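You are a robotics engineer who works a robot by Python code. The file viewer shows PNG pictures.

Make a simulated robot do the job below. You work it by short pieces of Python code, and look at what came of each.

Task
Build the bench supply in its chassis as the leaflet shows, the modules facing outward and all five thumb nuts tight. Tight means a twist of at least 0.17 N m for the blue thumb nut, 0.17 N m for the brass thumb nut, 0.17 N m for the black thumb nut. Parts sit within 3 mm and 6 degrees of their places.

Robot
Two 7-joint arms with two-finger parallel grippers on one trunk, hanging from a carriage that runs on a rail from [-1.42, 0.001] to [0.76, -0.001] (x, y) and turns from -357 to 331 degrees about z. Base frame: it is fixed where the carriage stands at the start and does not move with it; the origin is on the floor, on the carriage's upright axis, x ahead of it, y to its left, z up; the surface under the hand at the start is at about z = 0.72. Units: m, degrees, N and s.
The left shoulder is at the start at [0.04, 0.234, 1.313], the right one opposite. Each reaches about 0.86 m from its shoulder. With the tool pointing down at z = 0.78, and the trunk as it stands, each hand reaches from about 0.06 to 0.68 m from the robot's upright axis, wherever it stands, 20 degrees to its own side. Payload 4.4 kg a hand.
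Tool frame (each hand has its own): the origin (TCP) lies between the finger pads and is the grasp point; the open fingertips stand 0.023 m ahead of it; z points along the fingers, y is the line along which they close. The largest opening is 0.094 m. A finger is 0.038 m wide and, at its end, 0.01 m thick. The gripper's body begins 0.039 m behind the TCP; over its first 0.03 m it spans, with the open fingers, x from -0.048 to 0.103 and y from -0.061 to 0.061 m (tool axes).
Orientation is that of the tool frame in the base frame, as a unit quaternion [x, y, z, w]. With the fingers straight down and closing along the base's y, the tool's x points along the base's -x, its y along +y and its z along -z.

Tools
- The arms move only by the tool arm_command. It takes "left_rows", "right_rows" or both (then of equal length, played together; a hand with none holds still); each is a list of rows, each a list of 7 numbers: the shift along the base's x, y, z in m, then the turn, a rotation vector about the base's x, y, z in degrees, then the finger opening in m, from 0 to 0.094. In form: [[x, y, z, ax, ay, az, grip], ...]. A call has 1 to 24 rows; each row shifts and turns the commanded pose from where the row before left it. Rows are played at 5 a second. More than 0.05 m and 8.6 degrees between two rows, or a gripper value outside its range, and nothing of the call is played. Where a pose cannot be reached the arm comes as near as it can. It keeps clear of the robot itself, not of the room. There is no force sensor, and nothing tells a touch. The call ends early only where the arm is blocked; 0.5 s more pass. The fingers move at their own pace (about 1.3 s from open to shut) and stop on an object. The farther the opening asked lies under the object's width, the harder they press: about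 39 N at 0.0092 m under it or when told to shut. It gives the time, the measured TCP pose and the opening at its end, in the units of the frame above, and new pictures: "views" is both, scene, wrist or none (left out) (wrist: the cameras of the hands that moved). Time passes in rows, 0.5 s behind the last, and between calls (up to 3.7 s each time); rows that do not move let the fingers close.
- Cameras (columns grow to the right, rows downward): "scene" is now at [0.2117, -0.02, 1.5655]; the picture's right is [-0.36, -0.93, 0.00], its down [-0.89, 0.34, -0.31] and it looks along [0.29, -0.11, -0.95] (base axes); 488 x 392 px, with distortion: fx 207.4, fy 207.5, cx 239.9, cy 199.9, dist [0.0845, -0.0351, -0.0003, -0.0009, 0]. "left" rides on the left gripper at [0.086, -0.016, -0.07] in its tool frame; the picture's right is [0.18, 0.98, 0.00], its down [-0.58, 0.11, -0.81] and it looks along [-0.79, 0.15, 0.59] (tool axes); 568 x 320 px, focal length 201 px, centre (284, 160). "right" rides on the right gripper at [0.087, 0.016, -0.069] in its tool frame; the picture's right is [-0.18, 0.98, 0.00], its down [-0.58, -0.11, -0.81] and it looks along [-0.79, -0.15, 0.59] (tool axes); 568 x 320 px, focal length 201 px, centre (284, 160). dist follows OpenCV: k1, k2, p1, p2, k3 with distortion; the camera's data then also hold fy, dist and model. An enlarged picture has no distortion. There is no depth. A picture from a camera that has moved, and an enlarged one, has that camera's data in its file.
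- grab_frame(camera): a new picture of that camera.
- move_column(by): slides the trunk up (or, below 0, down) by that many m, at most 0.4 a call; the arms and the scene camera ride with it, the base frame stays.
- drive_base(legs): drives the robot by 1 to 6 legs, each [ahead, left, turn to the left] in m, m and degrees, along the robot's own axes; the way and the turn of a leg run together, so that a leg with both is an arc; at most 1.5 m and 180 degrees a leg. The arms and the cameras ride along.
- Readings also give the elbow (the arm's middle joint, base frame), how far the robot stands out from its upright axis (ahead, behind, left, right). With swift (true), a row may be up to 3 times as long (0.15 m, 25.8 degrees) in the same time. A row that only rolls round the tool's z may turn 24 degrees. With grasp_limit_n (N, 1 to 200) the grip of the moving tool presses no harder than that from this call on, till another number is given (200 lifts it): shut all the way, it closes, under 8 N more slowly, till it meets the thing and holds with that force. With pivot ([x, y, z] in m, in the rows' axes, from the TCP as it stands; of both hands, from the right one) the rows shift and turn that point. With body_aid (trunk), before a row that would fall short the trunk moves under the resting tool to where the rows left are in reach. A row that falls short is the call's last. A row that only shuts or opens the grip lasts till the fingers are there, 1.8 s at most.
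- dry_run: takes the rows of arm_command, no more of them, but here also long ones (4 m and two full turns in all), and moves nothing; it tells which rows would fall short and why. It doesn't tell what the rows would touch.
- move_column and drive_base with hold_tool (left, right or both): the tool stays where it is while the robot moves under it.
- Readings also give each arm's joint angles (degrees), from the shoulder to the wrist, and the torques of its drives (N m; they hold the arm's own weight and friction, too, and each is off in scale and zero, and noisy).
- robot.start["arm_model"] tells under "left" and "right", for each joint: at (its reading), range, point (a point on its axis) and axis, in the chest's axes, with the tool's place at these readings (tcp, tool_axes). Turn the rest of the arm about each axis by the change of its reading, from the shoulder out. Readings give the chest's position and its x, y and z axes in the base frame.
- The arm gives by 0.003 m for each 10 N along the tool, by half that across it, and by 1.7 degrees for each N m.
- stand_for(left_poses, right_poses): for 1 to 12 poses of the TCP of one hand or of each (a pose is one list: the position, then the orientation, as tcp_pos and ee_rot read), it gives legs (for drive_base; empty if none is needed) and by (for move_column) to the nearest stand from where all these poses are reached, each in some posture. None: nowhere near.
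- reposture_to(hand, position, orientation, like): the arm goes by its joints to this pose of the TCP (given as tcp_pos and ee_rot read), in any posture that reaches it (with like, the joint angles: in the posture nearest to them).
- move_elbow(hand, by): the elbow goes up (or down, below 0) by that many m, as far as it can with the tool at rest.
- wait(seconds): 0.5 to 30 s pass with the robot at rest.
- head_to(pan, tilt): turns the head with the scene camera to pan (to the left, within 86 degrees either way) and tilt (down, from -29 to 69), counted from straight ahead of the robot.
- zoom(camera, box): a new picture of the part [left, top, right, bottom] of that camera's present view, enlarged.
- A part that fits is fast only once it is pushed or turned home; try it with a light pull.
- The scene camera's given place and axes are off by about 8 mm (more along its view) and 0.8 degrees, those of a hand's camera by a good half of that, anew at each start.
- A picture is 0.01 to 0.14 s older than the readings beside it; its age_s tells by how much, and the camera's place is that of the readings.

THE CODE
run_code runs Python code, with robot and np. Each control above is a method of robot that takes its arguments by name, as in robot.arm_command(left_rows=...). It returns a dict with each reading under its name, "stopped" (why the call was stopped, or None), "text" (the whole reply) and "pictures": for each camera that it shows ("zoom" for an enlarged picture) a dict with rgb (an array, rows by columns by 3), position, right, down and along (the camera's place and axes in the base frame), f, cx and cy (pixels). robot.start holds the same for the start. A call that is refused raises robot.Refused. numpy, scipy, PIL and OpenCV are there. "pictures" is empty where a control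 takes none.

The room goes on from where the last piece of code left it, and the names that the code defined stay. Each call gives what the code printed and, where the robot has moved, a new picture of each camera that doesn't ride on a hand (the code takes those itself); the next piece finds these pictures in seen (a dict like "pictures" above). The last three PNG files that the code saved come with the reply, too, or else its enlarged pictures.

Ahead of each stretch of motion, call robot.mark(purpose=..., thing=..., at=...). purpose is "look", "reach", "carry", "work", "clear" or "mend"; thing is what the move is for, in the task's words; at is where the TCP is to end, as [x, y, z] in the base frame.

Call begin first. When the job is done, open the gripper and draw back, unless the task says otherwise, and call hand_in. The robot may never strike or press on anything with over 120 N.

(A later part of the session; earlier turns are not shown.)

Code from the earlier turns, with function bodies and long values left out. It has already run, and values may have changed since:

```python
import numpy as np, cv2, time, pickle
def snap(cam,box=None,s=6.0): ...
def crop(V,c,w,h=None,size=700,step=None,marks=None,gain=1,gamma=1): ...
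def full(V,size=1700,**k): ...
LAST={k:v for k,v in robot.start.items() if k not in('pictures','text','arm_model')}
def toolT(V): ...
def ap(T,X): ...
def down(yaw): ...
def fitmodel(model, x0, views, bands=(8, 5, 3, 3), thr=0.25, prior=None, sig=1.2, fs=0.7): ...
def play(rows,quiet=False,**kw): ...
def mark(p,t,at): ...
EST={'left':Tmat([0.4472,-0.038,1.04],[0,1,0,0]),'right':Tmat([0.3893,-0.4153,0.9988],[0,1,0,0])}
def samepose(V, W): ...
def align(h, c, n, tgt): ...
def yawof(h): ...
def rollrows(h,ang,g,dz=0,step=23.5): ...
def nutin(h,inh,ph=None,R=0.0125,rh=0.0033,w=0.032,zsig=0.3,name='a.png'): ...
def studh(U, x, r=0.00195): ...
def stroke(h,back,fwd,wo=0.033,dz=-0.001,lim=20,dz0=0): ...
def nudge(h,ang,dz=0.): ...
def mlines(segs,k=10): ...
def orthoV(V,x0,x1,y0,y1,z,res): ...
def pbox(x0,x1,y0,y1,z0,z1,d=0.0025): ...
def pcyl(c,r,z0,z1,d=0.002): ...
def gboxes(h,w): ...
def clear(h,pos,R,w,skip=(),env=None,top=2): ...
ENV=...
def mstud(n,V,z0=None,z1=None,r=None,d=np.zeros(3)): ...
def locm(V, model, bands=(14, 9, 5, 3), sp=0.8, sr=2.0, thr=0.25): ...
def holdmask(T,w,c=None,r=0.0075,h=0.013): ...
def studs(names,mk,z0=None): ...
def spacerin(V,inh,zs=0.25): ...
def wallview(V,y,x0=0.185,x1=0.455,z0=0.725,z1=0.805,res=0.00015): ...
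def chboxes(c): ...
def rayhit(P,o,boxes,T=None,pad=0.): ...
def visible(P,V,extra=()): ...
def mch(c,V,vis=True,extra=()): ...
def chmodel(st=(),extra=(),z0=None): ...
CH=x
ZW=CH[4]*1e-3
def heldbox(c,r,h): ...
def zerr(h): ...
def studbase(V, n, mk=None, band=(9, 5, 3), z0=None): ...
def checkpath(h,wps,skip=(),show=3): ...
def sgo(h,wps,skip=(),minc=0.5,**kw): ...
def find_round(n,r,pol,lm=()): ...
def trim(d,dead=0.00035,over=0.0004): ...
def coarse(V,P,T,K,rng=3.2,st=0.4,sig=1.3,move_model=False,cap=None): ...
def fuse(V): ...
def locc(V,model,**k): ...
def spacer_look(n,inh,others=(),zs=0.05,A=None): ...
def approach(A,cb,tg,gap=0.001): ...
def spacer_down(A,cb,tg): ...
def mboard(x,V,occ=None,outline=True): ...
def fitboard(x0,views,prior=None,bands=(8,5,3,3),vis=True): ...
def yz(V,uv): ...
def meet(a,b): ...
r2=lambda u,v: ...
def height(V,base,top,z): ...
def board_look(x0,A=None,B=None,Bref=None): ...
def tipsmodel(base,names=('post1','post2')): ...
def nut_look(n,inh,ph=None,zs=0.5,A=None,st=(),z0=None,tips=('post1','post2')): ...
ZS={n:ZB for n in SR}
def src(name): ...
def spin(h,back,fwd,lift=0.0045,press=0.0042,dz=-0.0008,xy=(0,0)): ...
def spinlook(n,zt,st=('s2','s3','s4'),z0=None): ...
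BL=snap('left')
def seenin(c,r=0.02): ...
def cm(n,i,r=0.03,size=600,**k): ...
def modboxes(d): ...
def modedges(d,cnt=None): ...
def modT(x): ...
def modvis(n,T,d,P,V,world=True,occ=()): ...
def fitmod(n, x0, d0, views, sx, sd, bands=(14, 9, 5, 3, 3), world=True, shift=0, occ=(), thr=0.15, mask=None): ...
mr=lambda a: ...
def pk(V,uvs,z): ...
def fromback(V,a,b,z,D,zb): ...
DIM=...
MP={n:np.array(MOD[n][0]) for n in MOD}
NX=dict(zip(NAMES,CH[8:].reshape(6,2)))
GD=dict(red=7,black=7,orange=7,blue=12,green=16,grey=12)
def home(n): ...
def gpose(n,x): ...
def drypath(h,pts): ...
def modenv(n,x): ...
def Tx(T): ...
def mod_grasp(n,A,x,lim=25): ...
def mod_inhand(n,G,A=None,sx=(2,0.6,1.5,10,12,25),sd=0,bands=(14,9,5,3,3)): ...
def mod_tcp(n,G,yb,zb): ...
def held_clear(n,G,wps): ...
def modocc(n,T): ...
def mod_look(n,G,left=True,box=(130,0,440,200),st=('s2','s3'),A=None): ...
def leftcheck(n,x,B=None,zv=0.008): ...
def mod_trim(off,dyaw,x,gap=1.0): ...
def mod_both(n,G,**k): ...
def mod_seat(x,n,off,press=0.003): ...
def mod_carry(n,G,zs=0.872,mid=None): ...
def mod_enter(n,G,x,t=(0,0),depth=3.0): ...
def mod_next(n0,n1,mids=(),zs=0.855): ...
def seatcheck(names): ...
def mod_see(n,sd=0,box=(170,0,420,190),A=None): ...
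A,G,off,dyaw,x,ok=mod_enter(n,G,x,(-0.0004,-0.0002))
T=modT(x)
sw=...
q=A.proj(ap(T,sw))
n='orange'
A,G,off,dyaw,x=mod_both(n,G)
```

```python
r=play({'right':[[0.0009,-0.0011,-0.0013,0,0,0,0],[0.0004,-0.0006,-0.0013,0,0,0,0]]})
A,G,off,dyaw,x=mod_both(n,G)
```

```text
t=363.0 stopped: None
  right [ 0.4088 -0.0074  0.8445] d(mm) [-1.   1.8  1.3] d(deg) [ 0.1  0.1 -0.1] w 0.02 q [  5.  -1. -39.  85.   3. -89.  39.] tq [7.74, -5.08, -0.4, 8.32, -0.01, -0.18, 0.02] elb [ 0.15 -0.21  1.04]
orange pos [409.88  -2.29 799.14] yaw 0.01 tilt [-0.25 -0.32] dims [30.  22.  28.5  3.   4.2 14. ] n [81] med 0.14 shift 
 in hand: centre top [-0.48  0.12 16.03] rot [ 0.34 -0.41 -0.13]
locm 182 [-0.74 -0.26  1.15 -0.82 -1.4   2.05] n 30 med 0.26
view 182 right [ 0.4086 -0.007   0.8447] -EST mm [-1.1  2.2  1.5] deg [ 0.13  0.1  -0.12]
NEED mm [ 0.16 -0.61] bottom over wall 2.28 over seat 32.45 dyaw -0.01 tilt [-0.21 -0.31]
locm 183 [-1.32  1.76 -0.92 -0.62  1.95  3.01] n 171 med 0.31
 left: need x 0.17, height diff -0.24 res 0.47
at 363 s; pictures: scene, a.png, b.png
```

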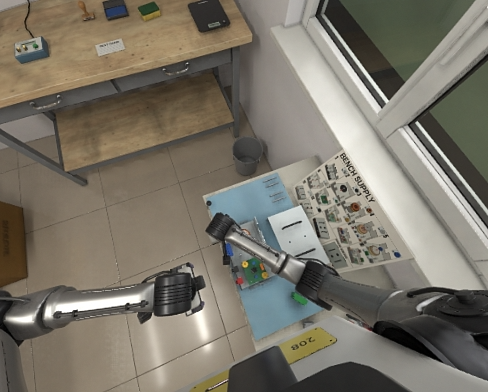

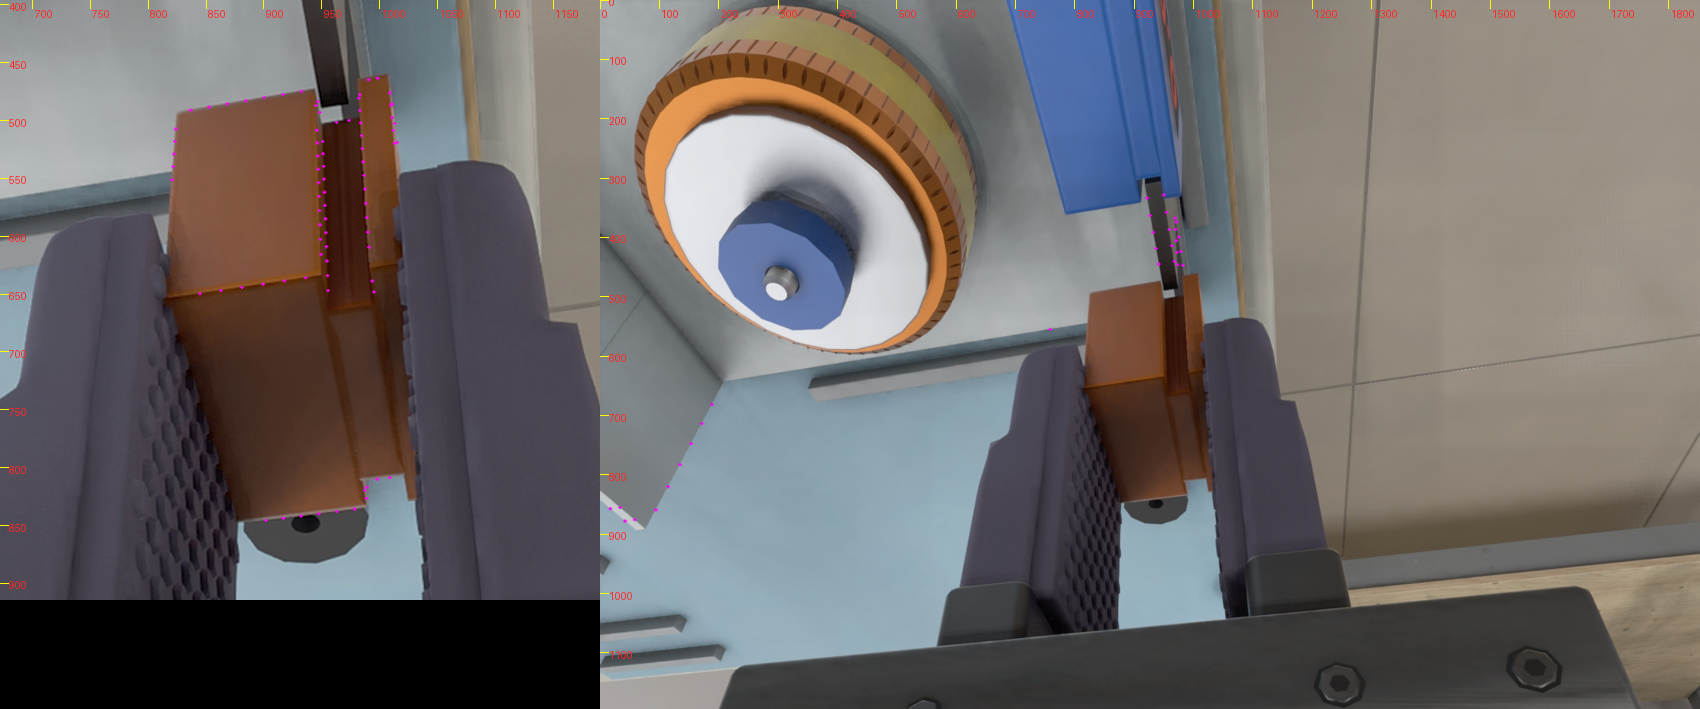

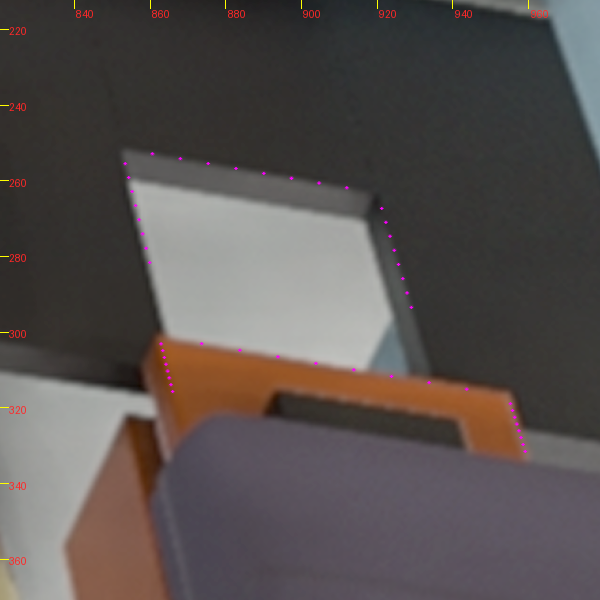

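```python
A,G,off,dyaw,x,ok=mod_enter(n,G,x,(0.0001,-0.0005));print(ok)
if ok:
    mark('work',n+' module',EST['right'][:3,3]-[0,0,0.027]);r=mod_seat(x,n,off,press=0.0015)
    A,G,off,dyaw,x=mod_both(n,G)
```

```text
t=363.9 stopped: None
  right [ 0.4099 -0.0064  0.8387] d(mm) [0.  3.3 0.8] d(deg) [ 0.1  0.1 -0.1] w 0.02 q [  5.  -1. -39.  84.   3. -88.  39.] tq [7.89, -6.53, -0.32, 8.01, 0.05, -0.29, 0.03] elb [ 0.15 -0.21  1.04]
orange pos [410.45  -2.61 793.77] yaw 0.02 tilt [-0.32 -0.42] dims [30.  22.  28.5  3.   4.2 14. ] n [80] med 0.14 shift 
 in hand: centre top [-0.52  0.12 16.09] rot [ 0.36 -0.44 -0.11]
locm 184 [-1.12  0.85  0.67 -0.12 -0.04  1.58] n 26 med 0.24
view 184 right [ 0.4083 -0.0072  0.8392] -EST mm [-1.5  2.5  1.3] deg [ 0.09  0.02 -0.09]
NEED mm [ 0.34 -0.36] bottom over wall -3.23 over seat 26.94 dyaw -0.02 tilt [-0.28 -0.41]
True
t=365.2 stopped: None
  right [ 0.4094 -0.0075  0.8123] d(mm) [-0.6  2.3  2.8] d(deg) [ 0.1  0.3 -0.1] w 0.02 q [  6.  -2. -39.  78.   3. -84.  38.] tq [7.01, -4.49, -0.83, 6.24, -0.18, 0.13, 0.08] elb [ 0.16 -0.2   1.04]
zerr 2.8
orange pos [410.58  -3.37 766.64] yaw -0.07 tilt [-0.14 -0.06] dims [30.  22.  28.5  3.   4.2 14. ] n [25] med 0.08 shift 
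 in hand: centre top [-0.74  0.03 16.38] rot [ 0.28 -0.19 -0.04]
locm 185 [-1.38  2.12 -1.08 -2.45 -2.19  1.1 ] n 18 med 0.12
view 185 right [ 0.4089 -0.0072  0.812 ] -EST mm [-1.1  2.6  2.5] deg [ 0.14  0.13 -0.14]
NEED mm [-0.28 -0.31] bottom over wall -30.74 over seat -0.57 dyaw 0.11 tilt [-0.15 -0.05]
locm 186 [-1.37  1.3  -0.95 -0.84  1.67  3.15] n 145 med 0.4
 left: need x 0.15, height diff 0.73 res 0.34
at 365 s; pictures: scene, a.png, b.png
```

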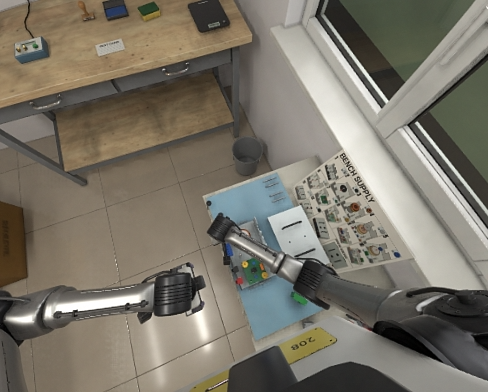

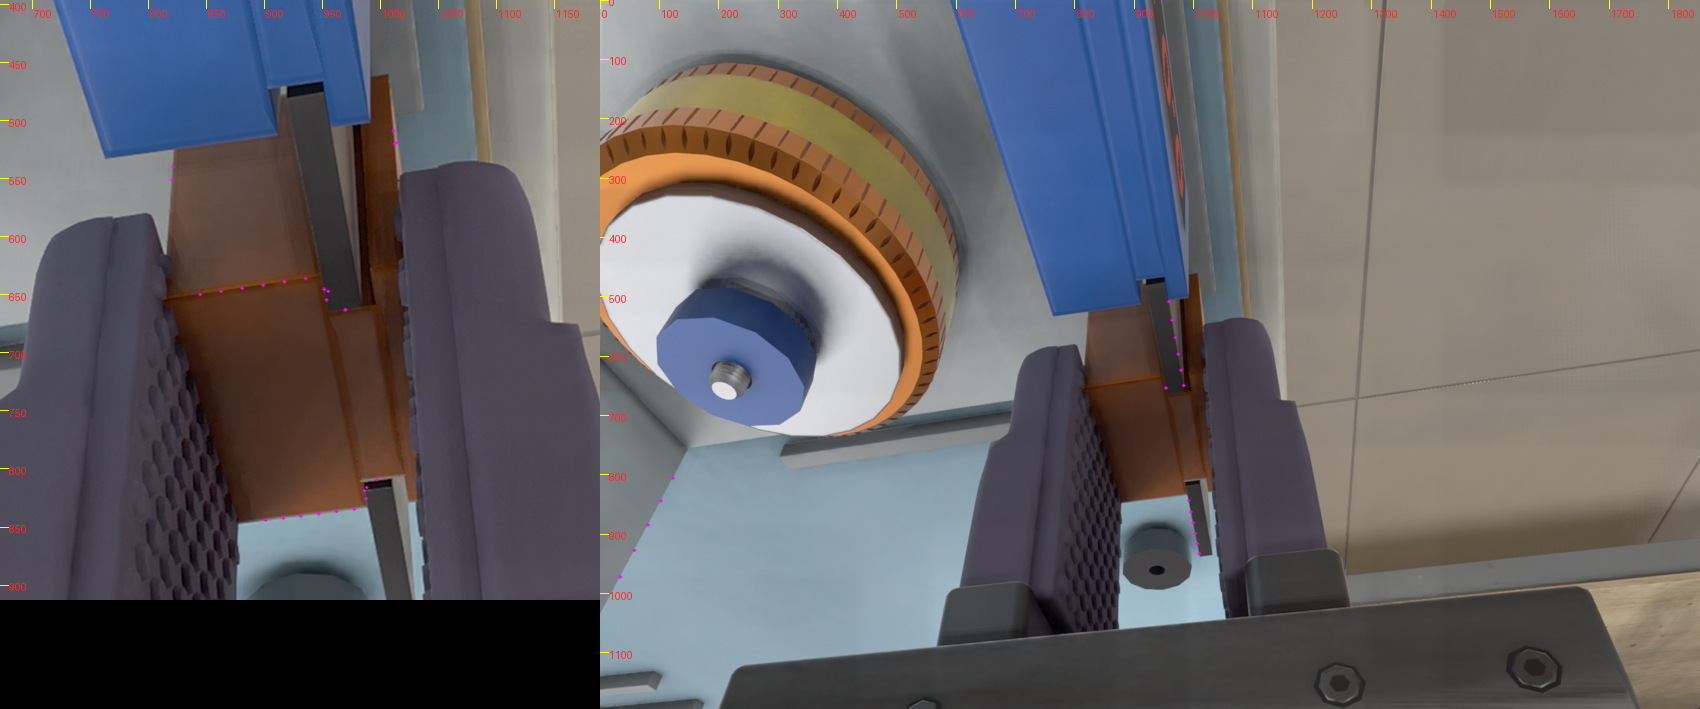

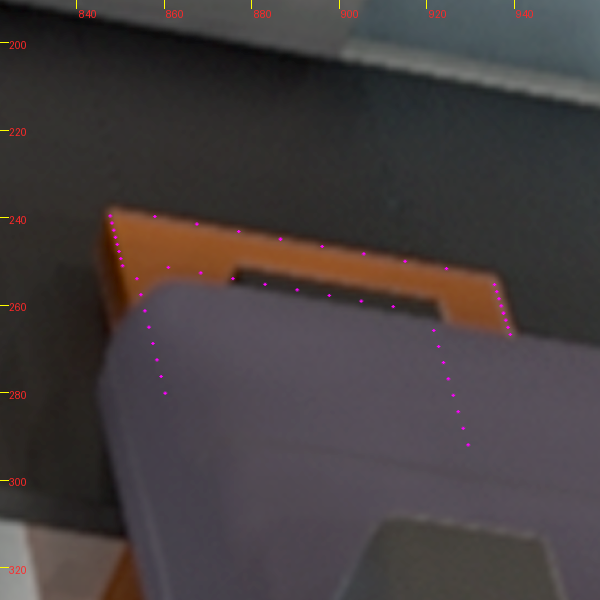

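```python
MP['green']=MP['green']+[1.5,0,0.5,0,0,0]
A,x,G=mod_next('orange','green',zs=0.872,mids=[([0.25,-0.10,0.872],down(19))])
B=snap('left',[190,50,400,170]);full(B,1400,gamma=0.7).save('b.png')
```

```text
rows 15 clearance [(7.0, 'front', 'tip+1', 1), (9.6, 'm_blue', 'tip+1', 1), (13.7, 'm_green', 'tip+1', 14)]
t=369.6 stopped: None
  right [ 0.085  -0.1961  0.8144] d(mm) [-1.8  4.   0.2] d(deg) [ 0.1  0.3 -0.4] w 0.0341 q [-31.  39. -51. 114.  -4. -66.  25.] tq [-4.64, 5.53, -1.21, 7.69, -0.01, -0.33, 0.02] elb [-0.05 -0.45  1.14]
view 187 right [ 0.0857 -0.1979  0.8141] -EST mm [-1.1  2.2 -0.1] deg [ 0.1   0.11 -0.26]
green pos [  83.26 -197.29  732.43] yaw 37.75 tilt [-0.02 -0.  ] dims [54.09 46.09 46.53  3.    4.2  14.  ] n [132] med 0.16 shift score 313
at 370 s; pictures: scene, a.png, b.png
```

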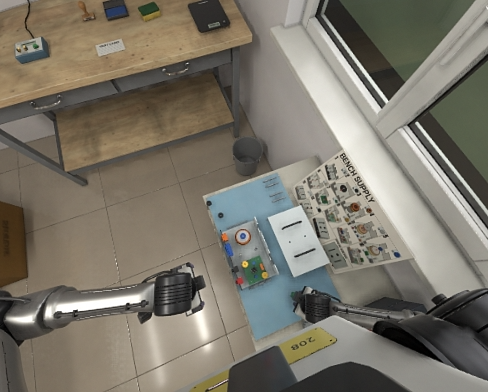

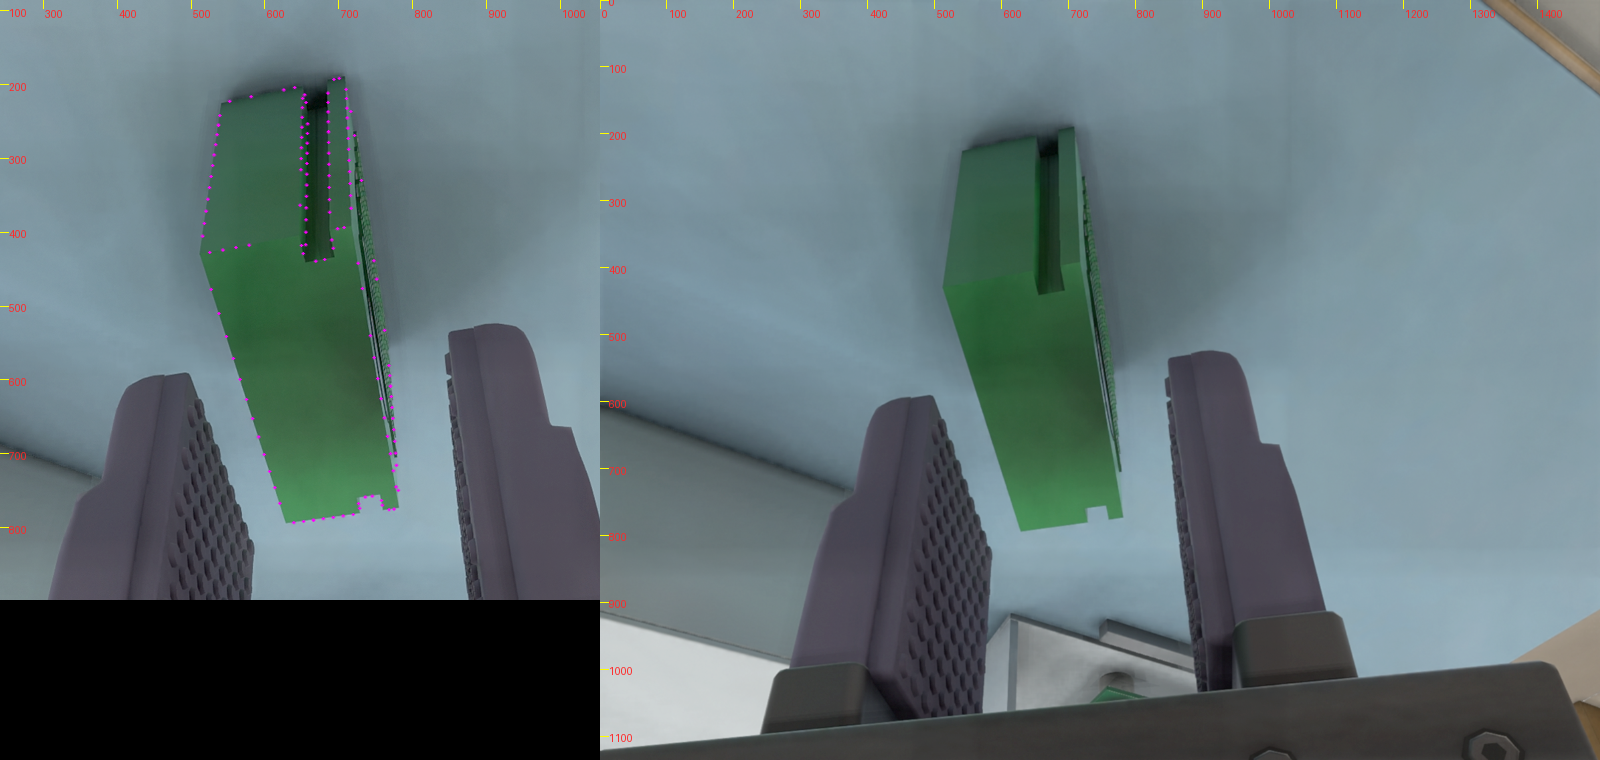

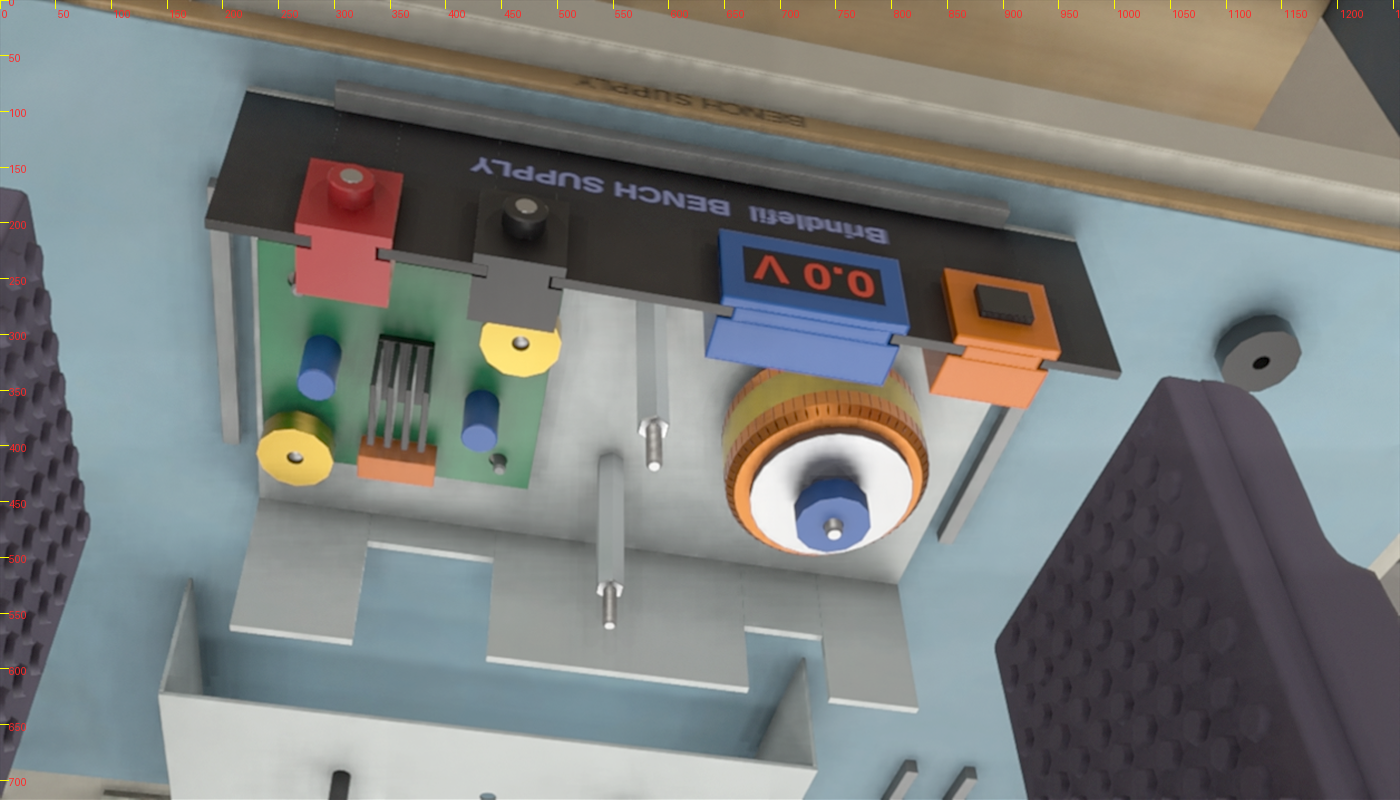

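```python
src40=r'''
def leftback(n,x,B,zv=0.014):
    W=DIM[n][0]*1e-3;yf=-0.0161;h=home(n)
    def m(u,V):
        T=modT(np.r_[u[0],x[1],u[1],x[3:]]);P,t=mlines([([-W/2,yf,0],[W/2,yf,0]),([-W/2,yf,0],[-W/2,yf,zv]),([W/2,yf,0],[W/2,yf,zv])],8);return ap(T,P),t@T[:3,:3].T
    u,res,_=fitmodel(m,[x[0],x[2]],[B],bands=(6,4,3),thr=0.1)
    y=CH[3]*1e-3+0.003;a,b=NX[n]*1e-3;z0=h[2]*1e-3;P2=mlines([([a,y,z0],[b,y,z0]),([a,y,z0],[a,y,z0+0.016]),([b,y,z0],[b,y,z0+0.016])],8)[0]
    print(' left: need x %.2f, height diff %.2f res %.2f'%(h[0]-u[0],u[1]-x[2],res));q=np.vstack([B.proj(m(u,B)[0]),B.proj(P2)])
    return crop(B,q.mean(0),np.ptp(q,axis=0).max()*1.6,size=700,marks=[q],gamma=0.8)
def mod_both(n,G,**k):
    A,G,off,dyaw,x=mod_look(n,G,left=False,**k)
    B=snap('left',[190,50,400,175]);samepose(B,BL);locm(B,tipsmodel(chmodel(['s2','s3'],modocc(n,modT(x)),z0=ZS)),bands=(5,4,3));(leftback if n in('green','grey') else leftcheck)(n,x,B).save('b.png')
    return A,G,off,dyaw,x
'''
exec(src40)
n='green';G=mod_grasp(n,A,x)
A,x,G,im=mod_inhand(n,G)
assert abs(LAST['right_width']-0.021)<0.002
r=mod_carry(n,G,zs=0.885,mid=(0.16,-0.165))
A,G,off,dyaw,x=mod_both(n,G)
```

```text
move [  0.9  -3.8 -27.7] dyaw 0.5
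rows 5 clearance [(31.4, 'mat', 'tip+1', 4), (40.1, 'lid', 'body', 4), (56.7, 'm_grey', 'tip+1', 4)]
t=370.8 stopped: None
  right [ 0.0859 -0.202   0.7867] d(mm) [-1.4  1.4  0.2] d(deg) [ 0.2  0.2 -0.5] w 0.0341 q [-29.  38. -52. 108.  -3. -62.  25.] tq [-4.58, 4.96, -1.15, 7.19, 0.01, -0.17, 0.08] elb [-0.04 -0.45  1.13]
t=371.7 stopped: None
  right [ 0.0861 -0.2019  0.7866] d(mm) [-1.2  1.5  0.1] d(deg) [ 0.2  0.2 -0.5] w 0.0203 q [-29.  38. -52. 108.  -3. -62.  25.] tq [-4.96, 5.28, -1.3, 7.14, -0.05, -0.24, 0.09] elb [-0.04 -0.45  1.13]
green pos [  83.18 -198.13  733.2 ] yaw 37.93 tilt [0.12 0.5 ] dims [54.  46.  46.5  3.   4.2 14. ] n [97] med 0.37 shift 
 in hand: centre top [-0.23  0.16  6.58] rot [-0.3   0.26 -0.16]
held clearance [(np.float64(2.9), 'back'), (np.float64(37.8), 'post2'), (np.float64(40.5), 'lid')]
rows 23 clearance [(33.0, 'back', 'tip+1', 22), (42.6, 'lid', 'body', 0), (45.1, 'post2', 'tip-1', 22)]
t=376.6 stopped: None
  right [ 0.2573 -0.1516  0.8543] d(mm) [-1.7  1.9  0.4] d(deg) [-0.2 -0.2 -0.1] w 0.0199 q [ 21.  40. -89. 114.  23. -75. -97.] tq [6.38, 4.45, 2.43, 7.59, -0.27, -0.24, 0.13] elb [ 0.21 -0.46  1.13]
green pos [ 257.4  -158.06  800.24] yaw -179.90 tilt [-0.45 -0.  ] dims [54.  46.  46.5  3.   4.2 14. ] n [102] med 0.17 shift 
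 in hand: centre top [-0.73  0.06  7.06] rot [-0.29 -0.1  -0.16]
locm 190 [-0.55 -0.59  0.6   3.19  1.84  3.23] n 123 med 0.4
view 190 right [ 0.2573 -0.1519  0.8539] -EST mm [-1.8  1.7  0. ] deg [-0.13 -0.11  0.07]
NEED mm [ 2.44 -1.68] bottom over wall 2.56 over seat 50.76 dyaw -0.23 tilt [-0.42 -0.01]
locm 191 [-1.29  1.55 -0.85 -0.56  2.14  2.7 ] n 283 med 0.19
 left: need x 2.54, height diff 0.58 res 0.06
at 377 s; pictures: scene, a.png, b.png
```

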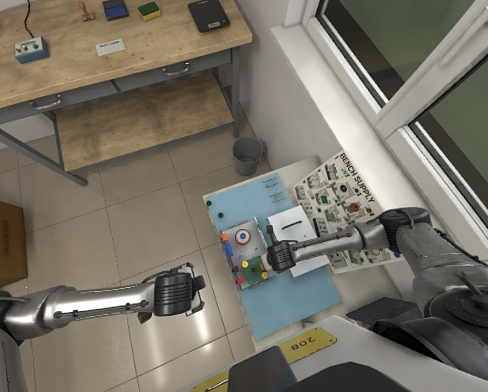

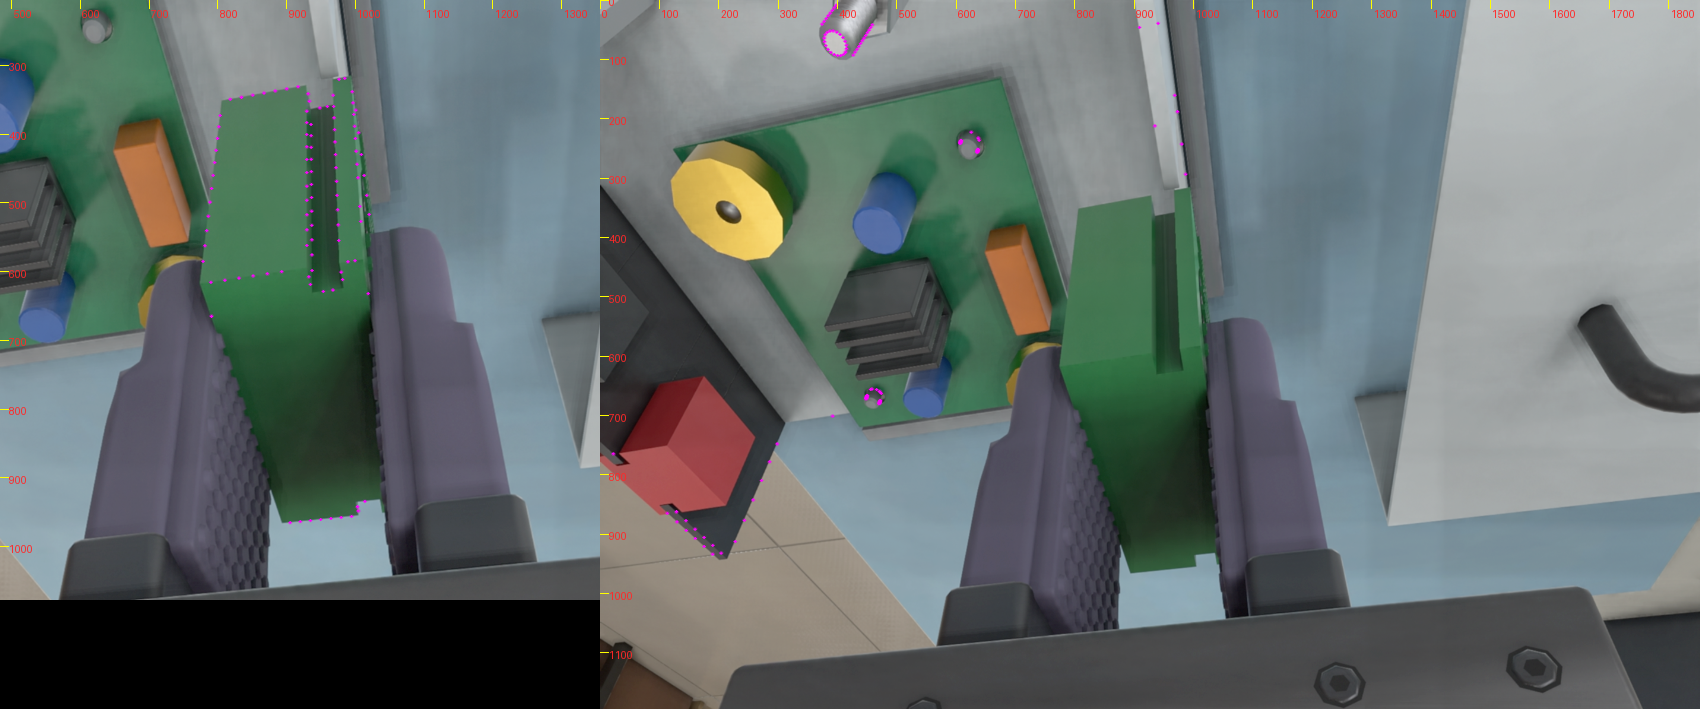

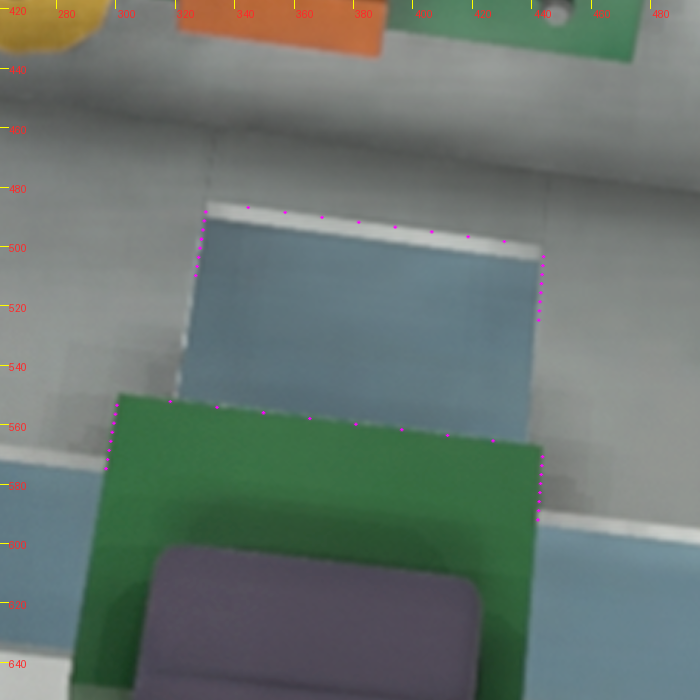

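```python
r=play({'right':[[0.0012,-0.0011,-0.0005,0,0,0,0],[0.0006,-0.0007,-0.0005,0,0,0,0]]})
A,G,off,dyaw,x=mod_both(n,G)
```

```text
t=377.4 stopped: None
  right [ 0.2595 -0.1518  0.8542] d(mm) [-1.3  3.5  1.3] d(deg) [-0.2 -0.2 -0.1] w 0.0199 q [ 22.  40. -89. 114.  23. -75. -97.] tq [6.82, 4.8, 2.47, 7.5, -0.16, -0.35, 0.11] elb [ 0.21 -0.45  1.13]
green pos [ 259.35 -159.27  799.75] yaw -179.91 tilt [-0.42  0.04] dims [54.  46.  46.5  3.   4.2 14. ] n [102] med 0.16 shift 
 in hand: centre top [-0.73  0.07  7.07] rot [-0.29 -0.09 -0.17]
locm 192 [-0.59  0.53  0.53  2.88  0.76  3.32] n 120 med 0.34
view 192 right [ 0.2593 -0.1524  0.8534] -EST mm [-1.5  2.9  0.5] deg [-0.1  -0.07  0.04]
NEED mm [ 0.46 -1.11] bottom over wall 2.04 over seat 50.25 dyaw -0.20 tilt [-0.39  0.03]
locm 193 [-1.32  1.77 -0.92 -0.51  2.07  2.99] n 280 med 0.21
 left: need x 0.45, height diff 0.97 res 0.07
at 377 s; pictures: scene, a.png, b.png
```

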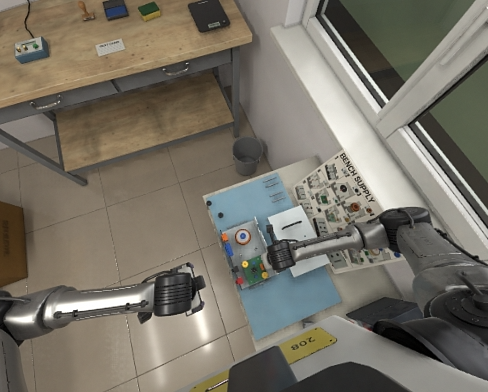

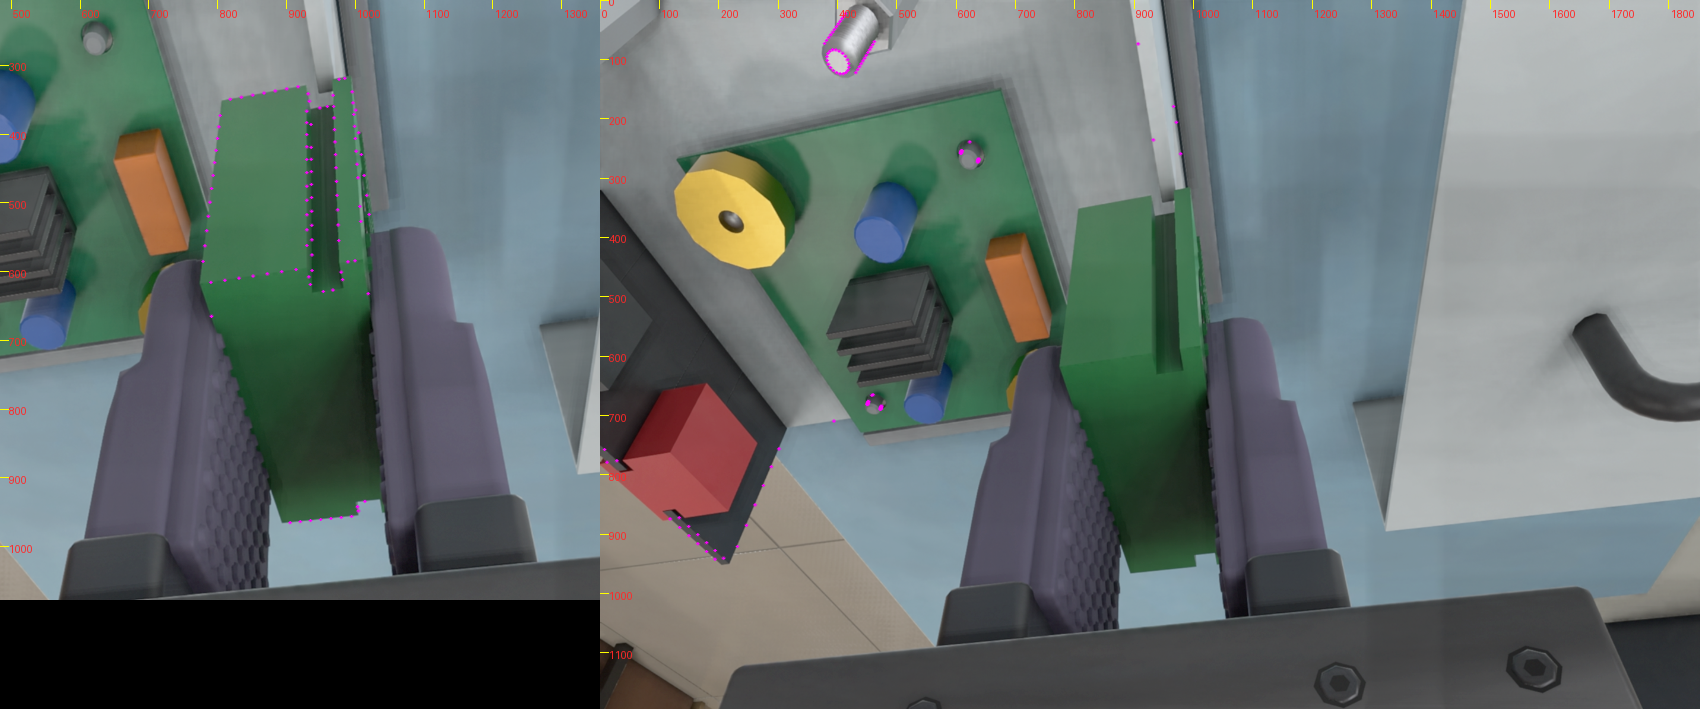

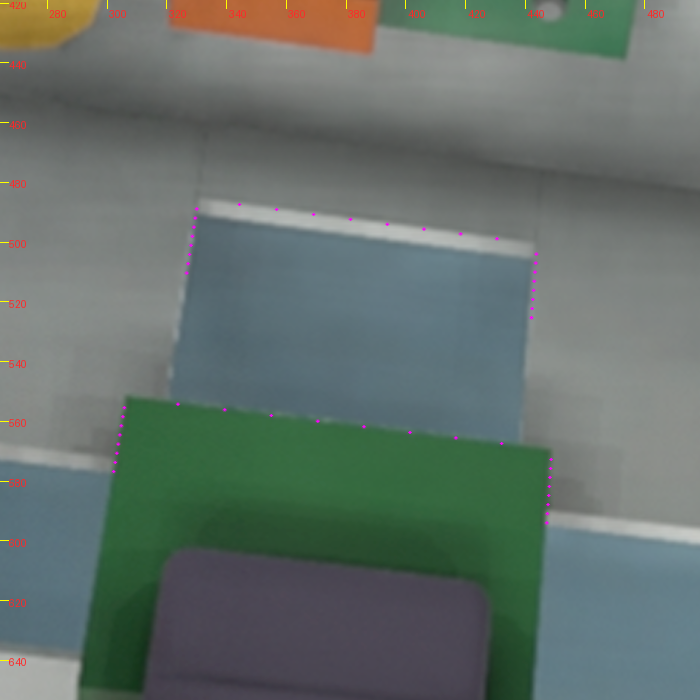

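```python
def wallnear(n,A,G,side):
    h=home(n)*1e-3;xe=NX[n][1 if side>0 else 0]*1e-3
    def m(u,V):
        y=h[1]+u[0]*1e-3;x0=xe+u[1]*1e-3;P,T=mlines([([x0+side*0.002,y+s*0.0015,ZW],[x0+side*0.03,y+s*0.0015,ZW]) for s in(1,-1)],14);P2,T2=mlines([([x0,y-0.001,ZW],[x0,y+0.001,ZW])],4);P=np.vstack([P,P2]);return P,np.vstack([T,T2]),visible(P+[0,0,0.0002],V,modocc(n,toolT(A)@G)[:0])
    u,res,D=fitmodel(m,[0,0],[A],bands=(7,4,3),thr=0.05,prior=lambda u:[u[1]/0.3]);print('wall shift y %.2f x %.2f res %.2f n %d'%(*u,res,D[0][3].sum()))
    Q=ap(toolT(A)@G,modedges(DIM[n])[0]);Q=Q[Q[:,2]<Q[:,2].min()+0.001]
    return u,crop(A,A.proj([xe,h[1],ZW]),220,size=800,marks=[A.proj(m(u,A)[0]),A.proj(Q)],gamma=1.2 if n in('green','grey') else 0.6)
u,im=wallnear(n,A,G,1);im.save('a.png')
```

```text
wall shift y 0.23 x 0.22 res 0.54 n 32
at 377 s; pictures: a.png
```

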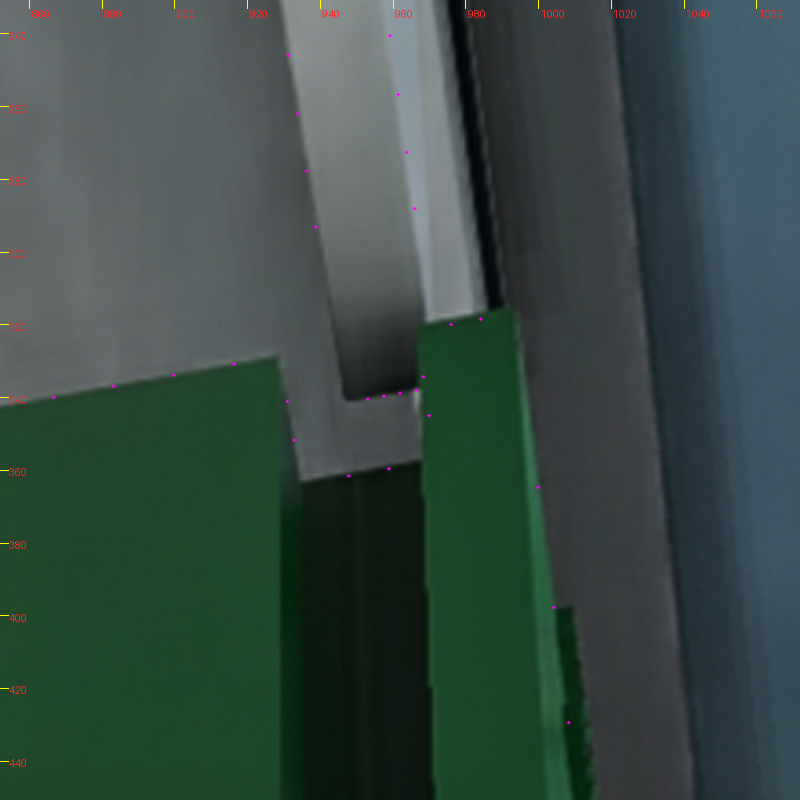

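```python
r=play({'right':[[0.0004,-0.0007,-0.0005,0,0,0,0]]})
A,G,off,dyaw,x=mod_both(n,G);u,im=wallnear(n,A,G,1);im.save('a.png')
```

```text
t=377.7 stopped: None
  right [ 0.2608 -0.1528  0.8532] d(mm) [-0.4  3.2  0.8] d(deg) [-0.2 -0.2 -0.1] w 0.0199 q [ 22.  40. -89. 114.  23. -75. -98.] tq [6.86, 5.36, 2.49, 7.41, -0.05, -0.14, 0.04] elb [ 0.21 -0.45  1.13]
green pos [ 260.51 -160.52  798.99] yaw -179.92 tilt [-0.44  0.02] dims [54.  46.  46.5  3.   4.2 14. ] n [103] med 0.16 shift 
 in hand: centre top [-0.74  0.07  7.08] rot [-0.29 -0.1  -0.17]
locm 194 [-1.74  1.28  0.49  2.73  0.28  3.99] n 121 med 0.29
view 194 right [ 0.2599 -0.1538  0.8526] -EST mm [-1.3  2.3  0.2] deg [-0.14 -0.13  0.05]
NEED mm [-0.22  0.25] bottom over wall 1.19 over seat 49.40 dyaw -0.21 tilt [-0.43 -0.04]
locm 195 [-1.27  1.67 -0.94 -0.56  2.07  2.92] n 281 med 0.2
 left: need x -0.20, height diff 0.45 res 0.06
wall shift y 0.07 x 0.16 res 0.49 n 32
at 378 s; pictures: scene, b.png, a.png
```

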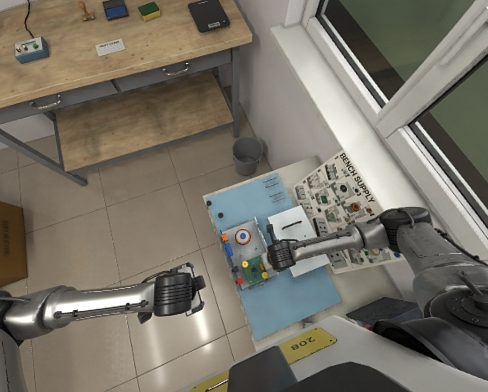

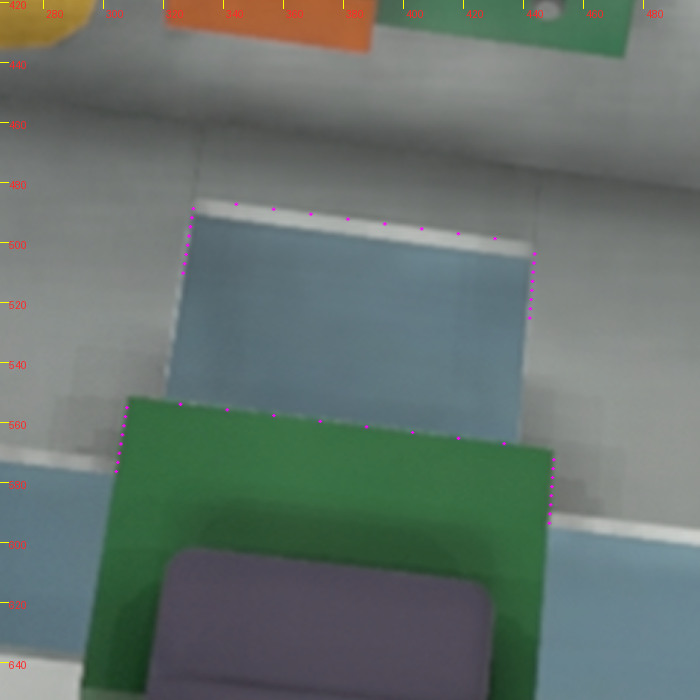

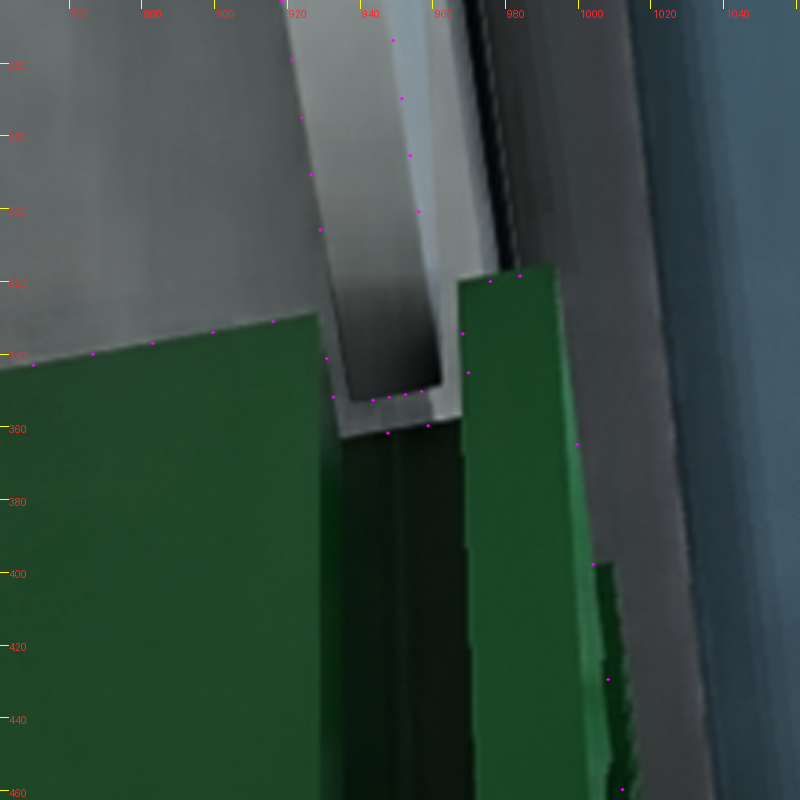

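```python
A,G,off,dyaw,x,ok=mod_enter(n,G,x,(-0.0001,0.0002));print(ok)
if ok:
    mark('work',n+' module',EST['right'][:3,3]-[0,0,0.044]);r=mod_seat(x,n,off,press=0.0015)
    A,G,off,dyaw,x=mod_both(n,G)
```

```text
t=378.6 stopped: None
  right [ 0.2605 -0.1536  0.8498] d(mm) [-0.6  2.2  1.6] d(deg) [-0.2 -0.2 -0.2] w 0.0199 q [ 21.  40. -89. 113.  23. -74. -98.] tq [6.46, 5.73, 2.41, 6.55, -0.04, -0.45, -0.02] elb [ 0.21 -0.45  1.13]
green pos [ 260.32 -160.67  794.99] yaw -179.90 tilt [-0.37  0.03] dims [54.  46.  46.5  3.   4.2 14. ] n [100] med 0.14 shift 
 in hand: centre top [-0.75  0.07  7.08] rot [-0.28 -0.1  -0.16]
locm 196 [-2.36  0.83  0.98  2.12  0.25  2.04] n 117 med 0.3
view 196 right [ 0.2592 -0.1541  0.8487] -EST mm [-1.9  1.7  0.5] deg [-0.05 -0.13  0.01]
NEED mm [0.5  0.52] bottom over wall -2.71 over seat 45.50 dyaw -0.16 tilt [-0.33 -0.03]
True
t=380.3 stopped: None
  right [ 0.2609 -0.1536  0.8051] d(mm) [-0.4  2.   3.9] d(deg) [-0.2 -0.1 -0.1] w 0.0199 q [ 20.  38. -90. 104.  22. -68. -99.] tq [6.0, 4.38, 1.89, 5.44, -0.29, -0.06, 0.1] elb [ 0.2  -0.44  1.11]
zerr 3.9
green pos [ 260.15 -160.64  749.88] yaw -179.85 tilt [-0.42  0.06] dims [54.  46.  46.5  3.   4.2 14. ] n [56] med 0.12 shift 
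 in hand: centre top [-0.71  0.09  7.06] rot [-0.27 -0.1  -0.23]
locm 197 [-0.51  1.19  0.63 -0.66  0.59  2.94] n 96 med 0.27
view 197 right [ 0.2598 -0.1539  0.8046] -EST mm [-1.5  1.7  3.4] deg [-0.33 -0.04  0.01]
NEED mm [-0.11  0.6 ] bottom over wall -46.75 over seat 1.46 dyaw -0.24 tilt [-0.6   0.05]
locm 198 [-1.1   1.35 -0.88 -0.86  1.36  3.06] n 247 med 0.18
 left: need x -0.09, height diff -0.44 res 0.29
at 380 s; pictures: scene, a.png, b.png
```

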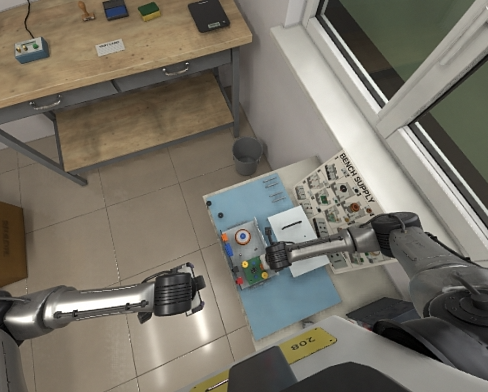

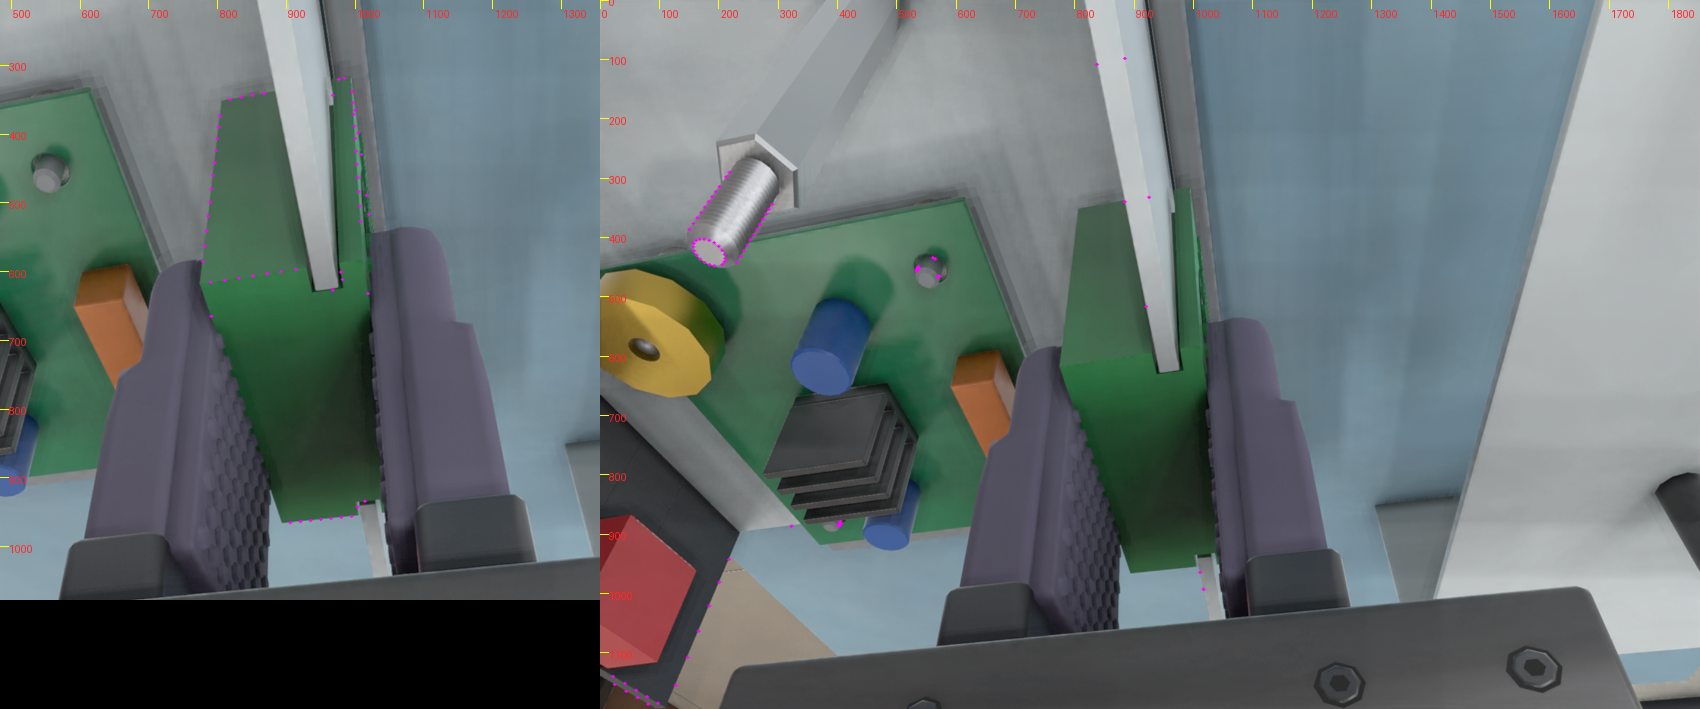

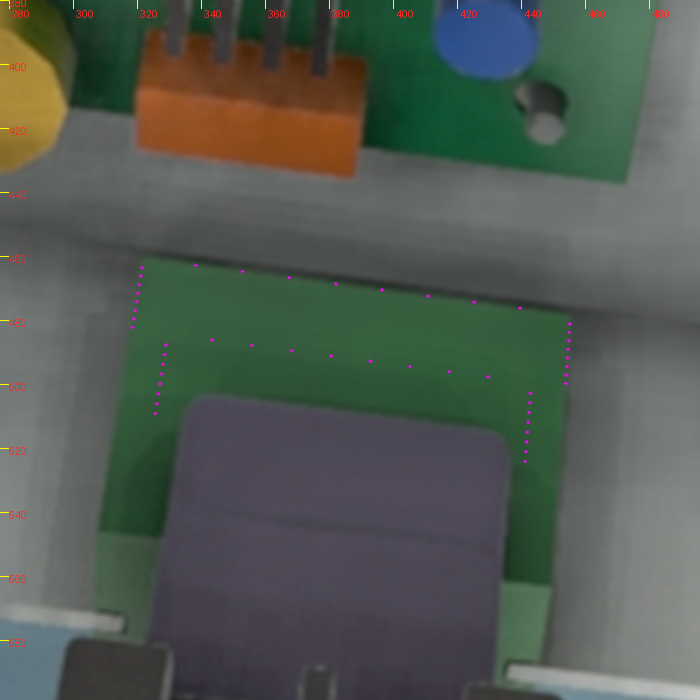

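```python
ENV['unit']=pbox(-0.2,0.02,-0.45,-0.345,0.72,0.86,0.01)
MP['grey']=MP['grey']+[1.5,0,0.4,0,0,0]
A,x,G=mod_next('green','grey',zs=0.862)
```

```text
rows 19 clearance [(11.9, 'back', 'tip+1', 0), (17.2, 'm_grey', 'tip+1', 18), (25.9, 'lid', 'tip+1', 1)]
t=385.4 stopped: None
  right [-0.0152 -0.1954  0.7884] d(mm) [-1.7  3.1 -0. ] d(deg) [ 0.1 -0.1 -0.1] w 0.0342 q [-31.  40. -66. 105. -17. -59.   9.] tq [-7.37, 5.84, -2.94, 6.85, -0.02, -0.33, 0.05] elb [-0.05 -0.45  1.14]
view 199 right [-0.0145 -0.1968  0.7878] -EST mm [-1.   1.7 -0.6] deg [-0.05 -0.02 -0.05]
grey pos [  -8.05 -200.21  720.34] yaw -108.52 tilt [-0.02  0.03] dims [38.07 30.08 28.57  3.    4.2  14.  ] n [129] med 0.15 shift score 318
at 385 s; pictures: scene, a.png
```

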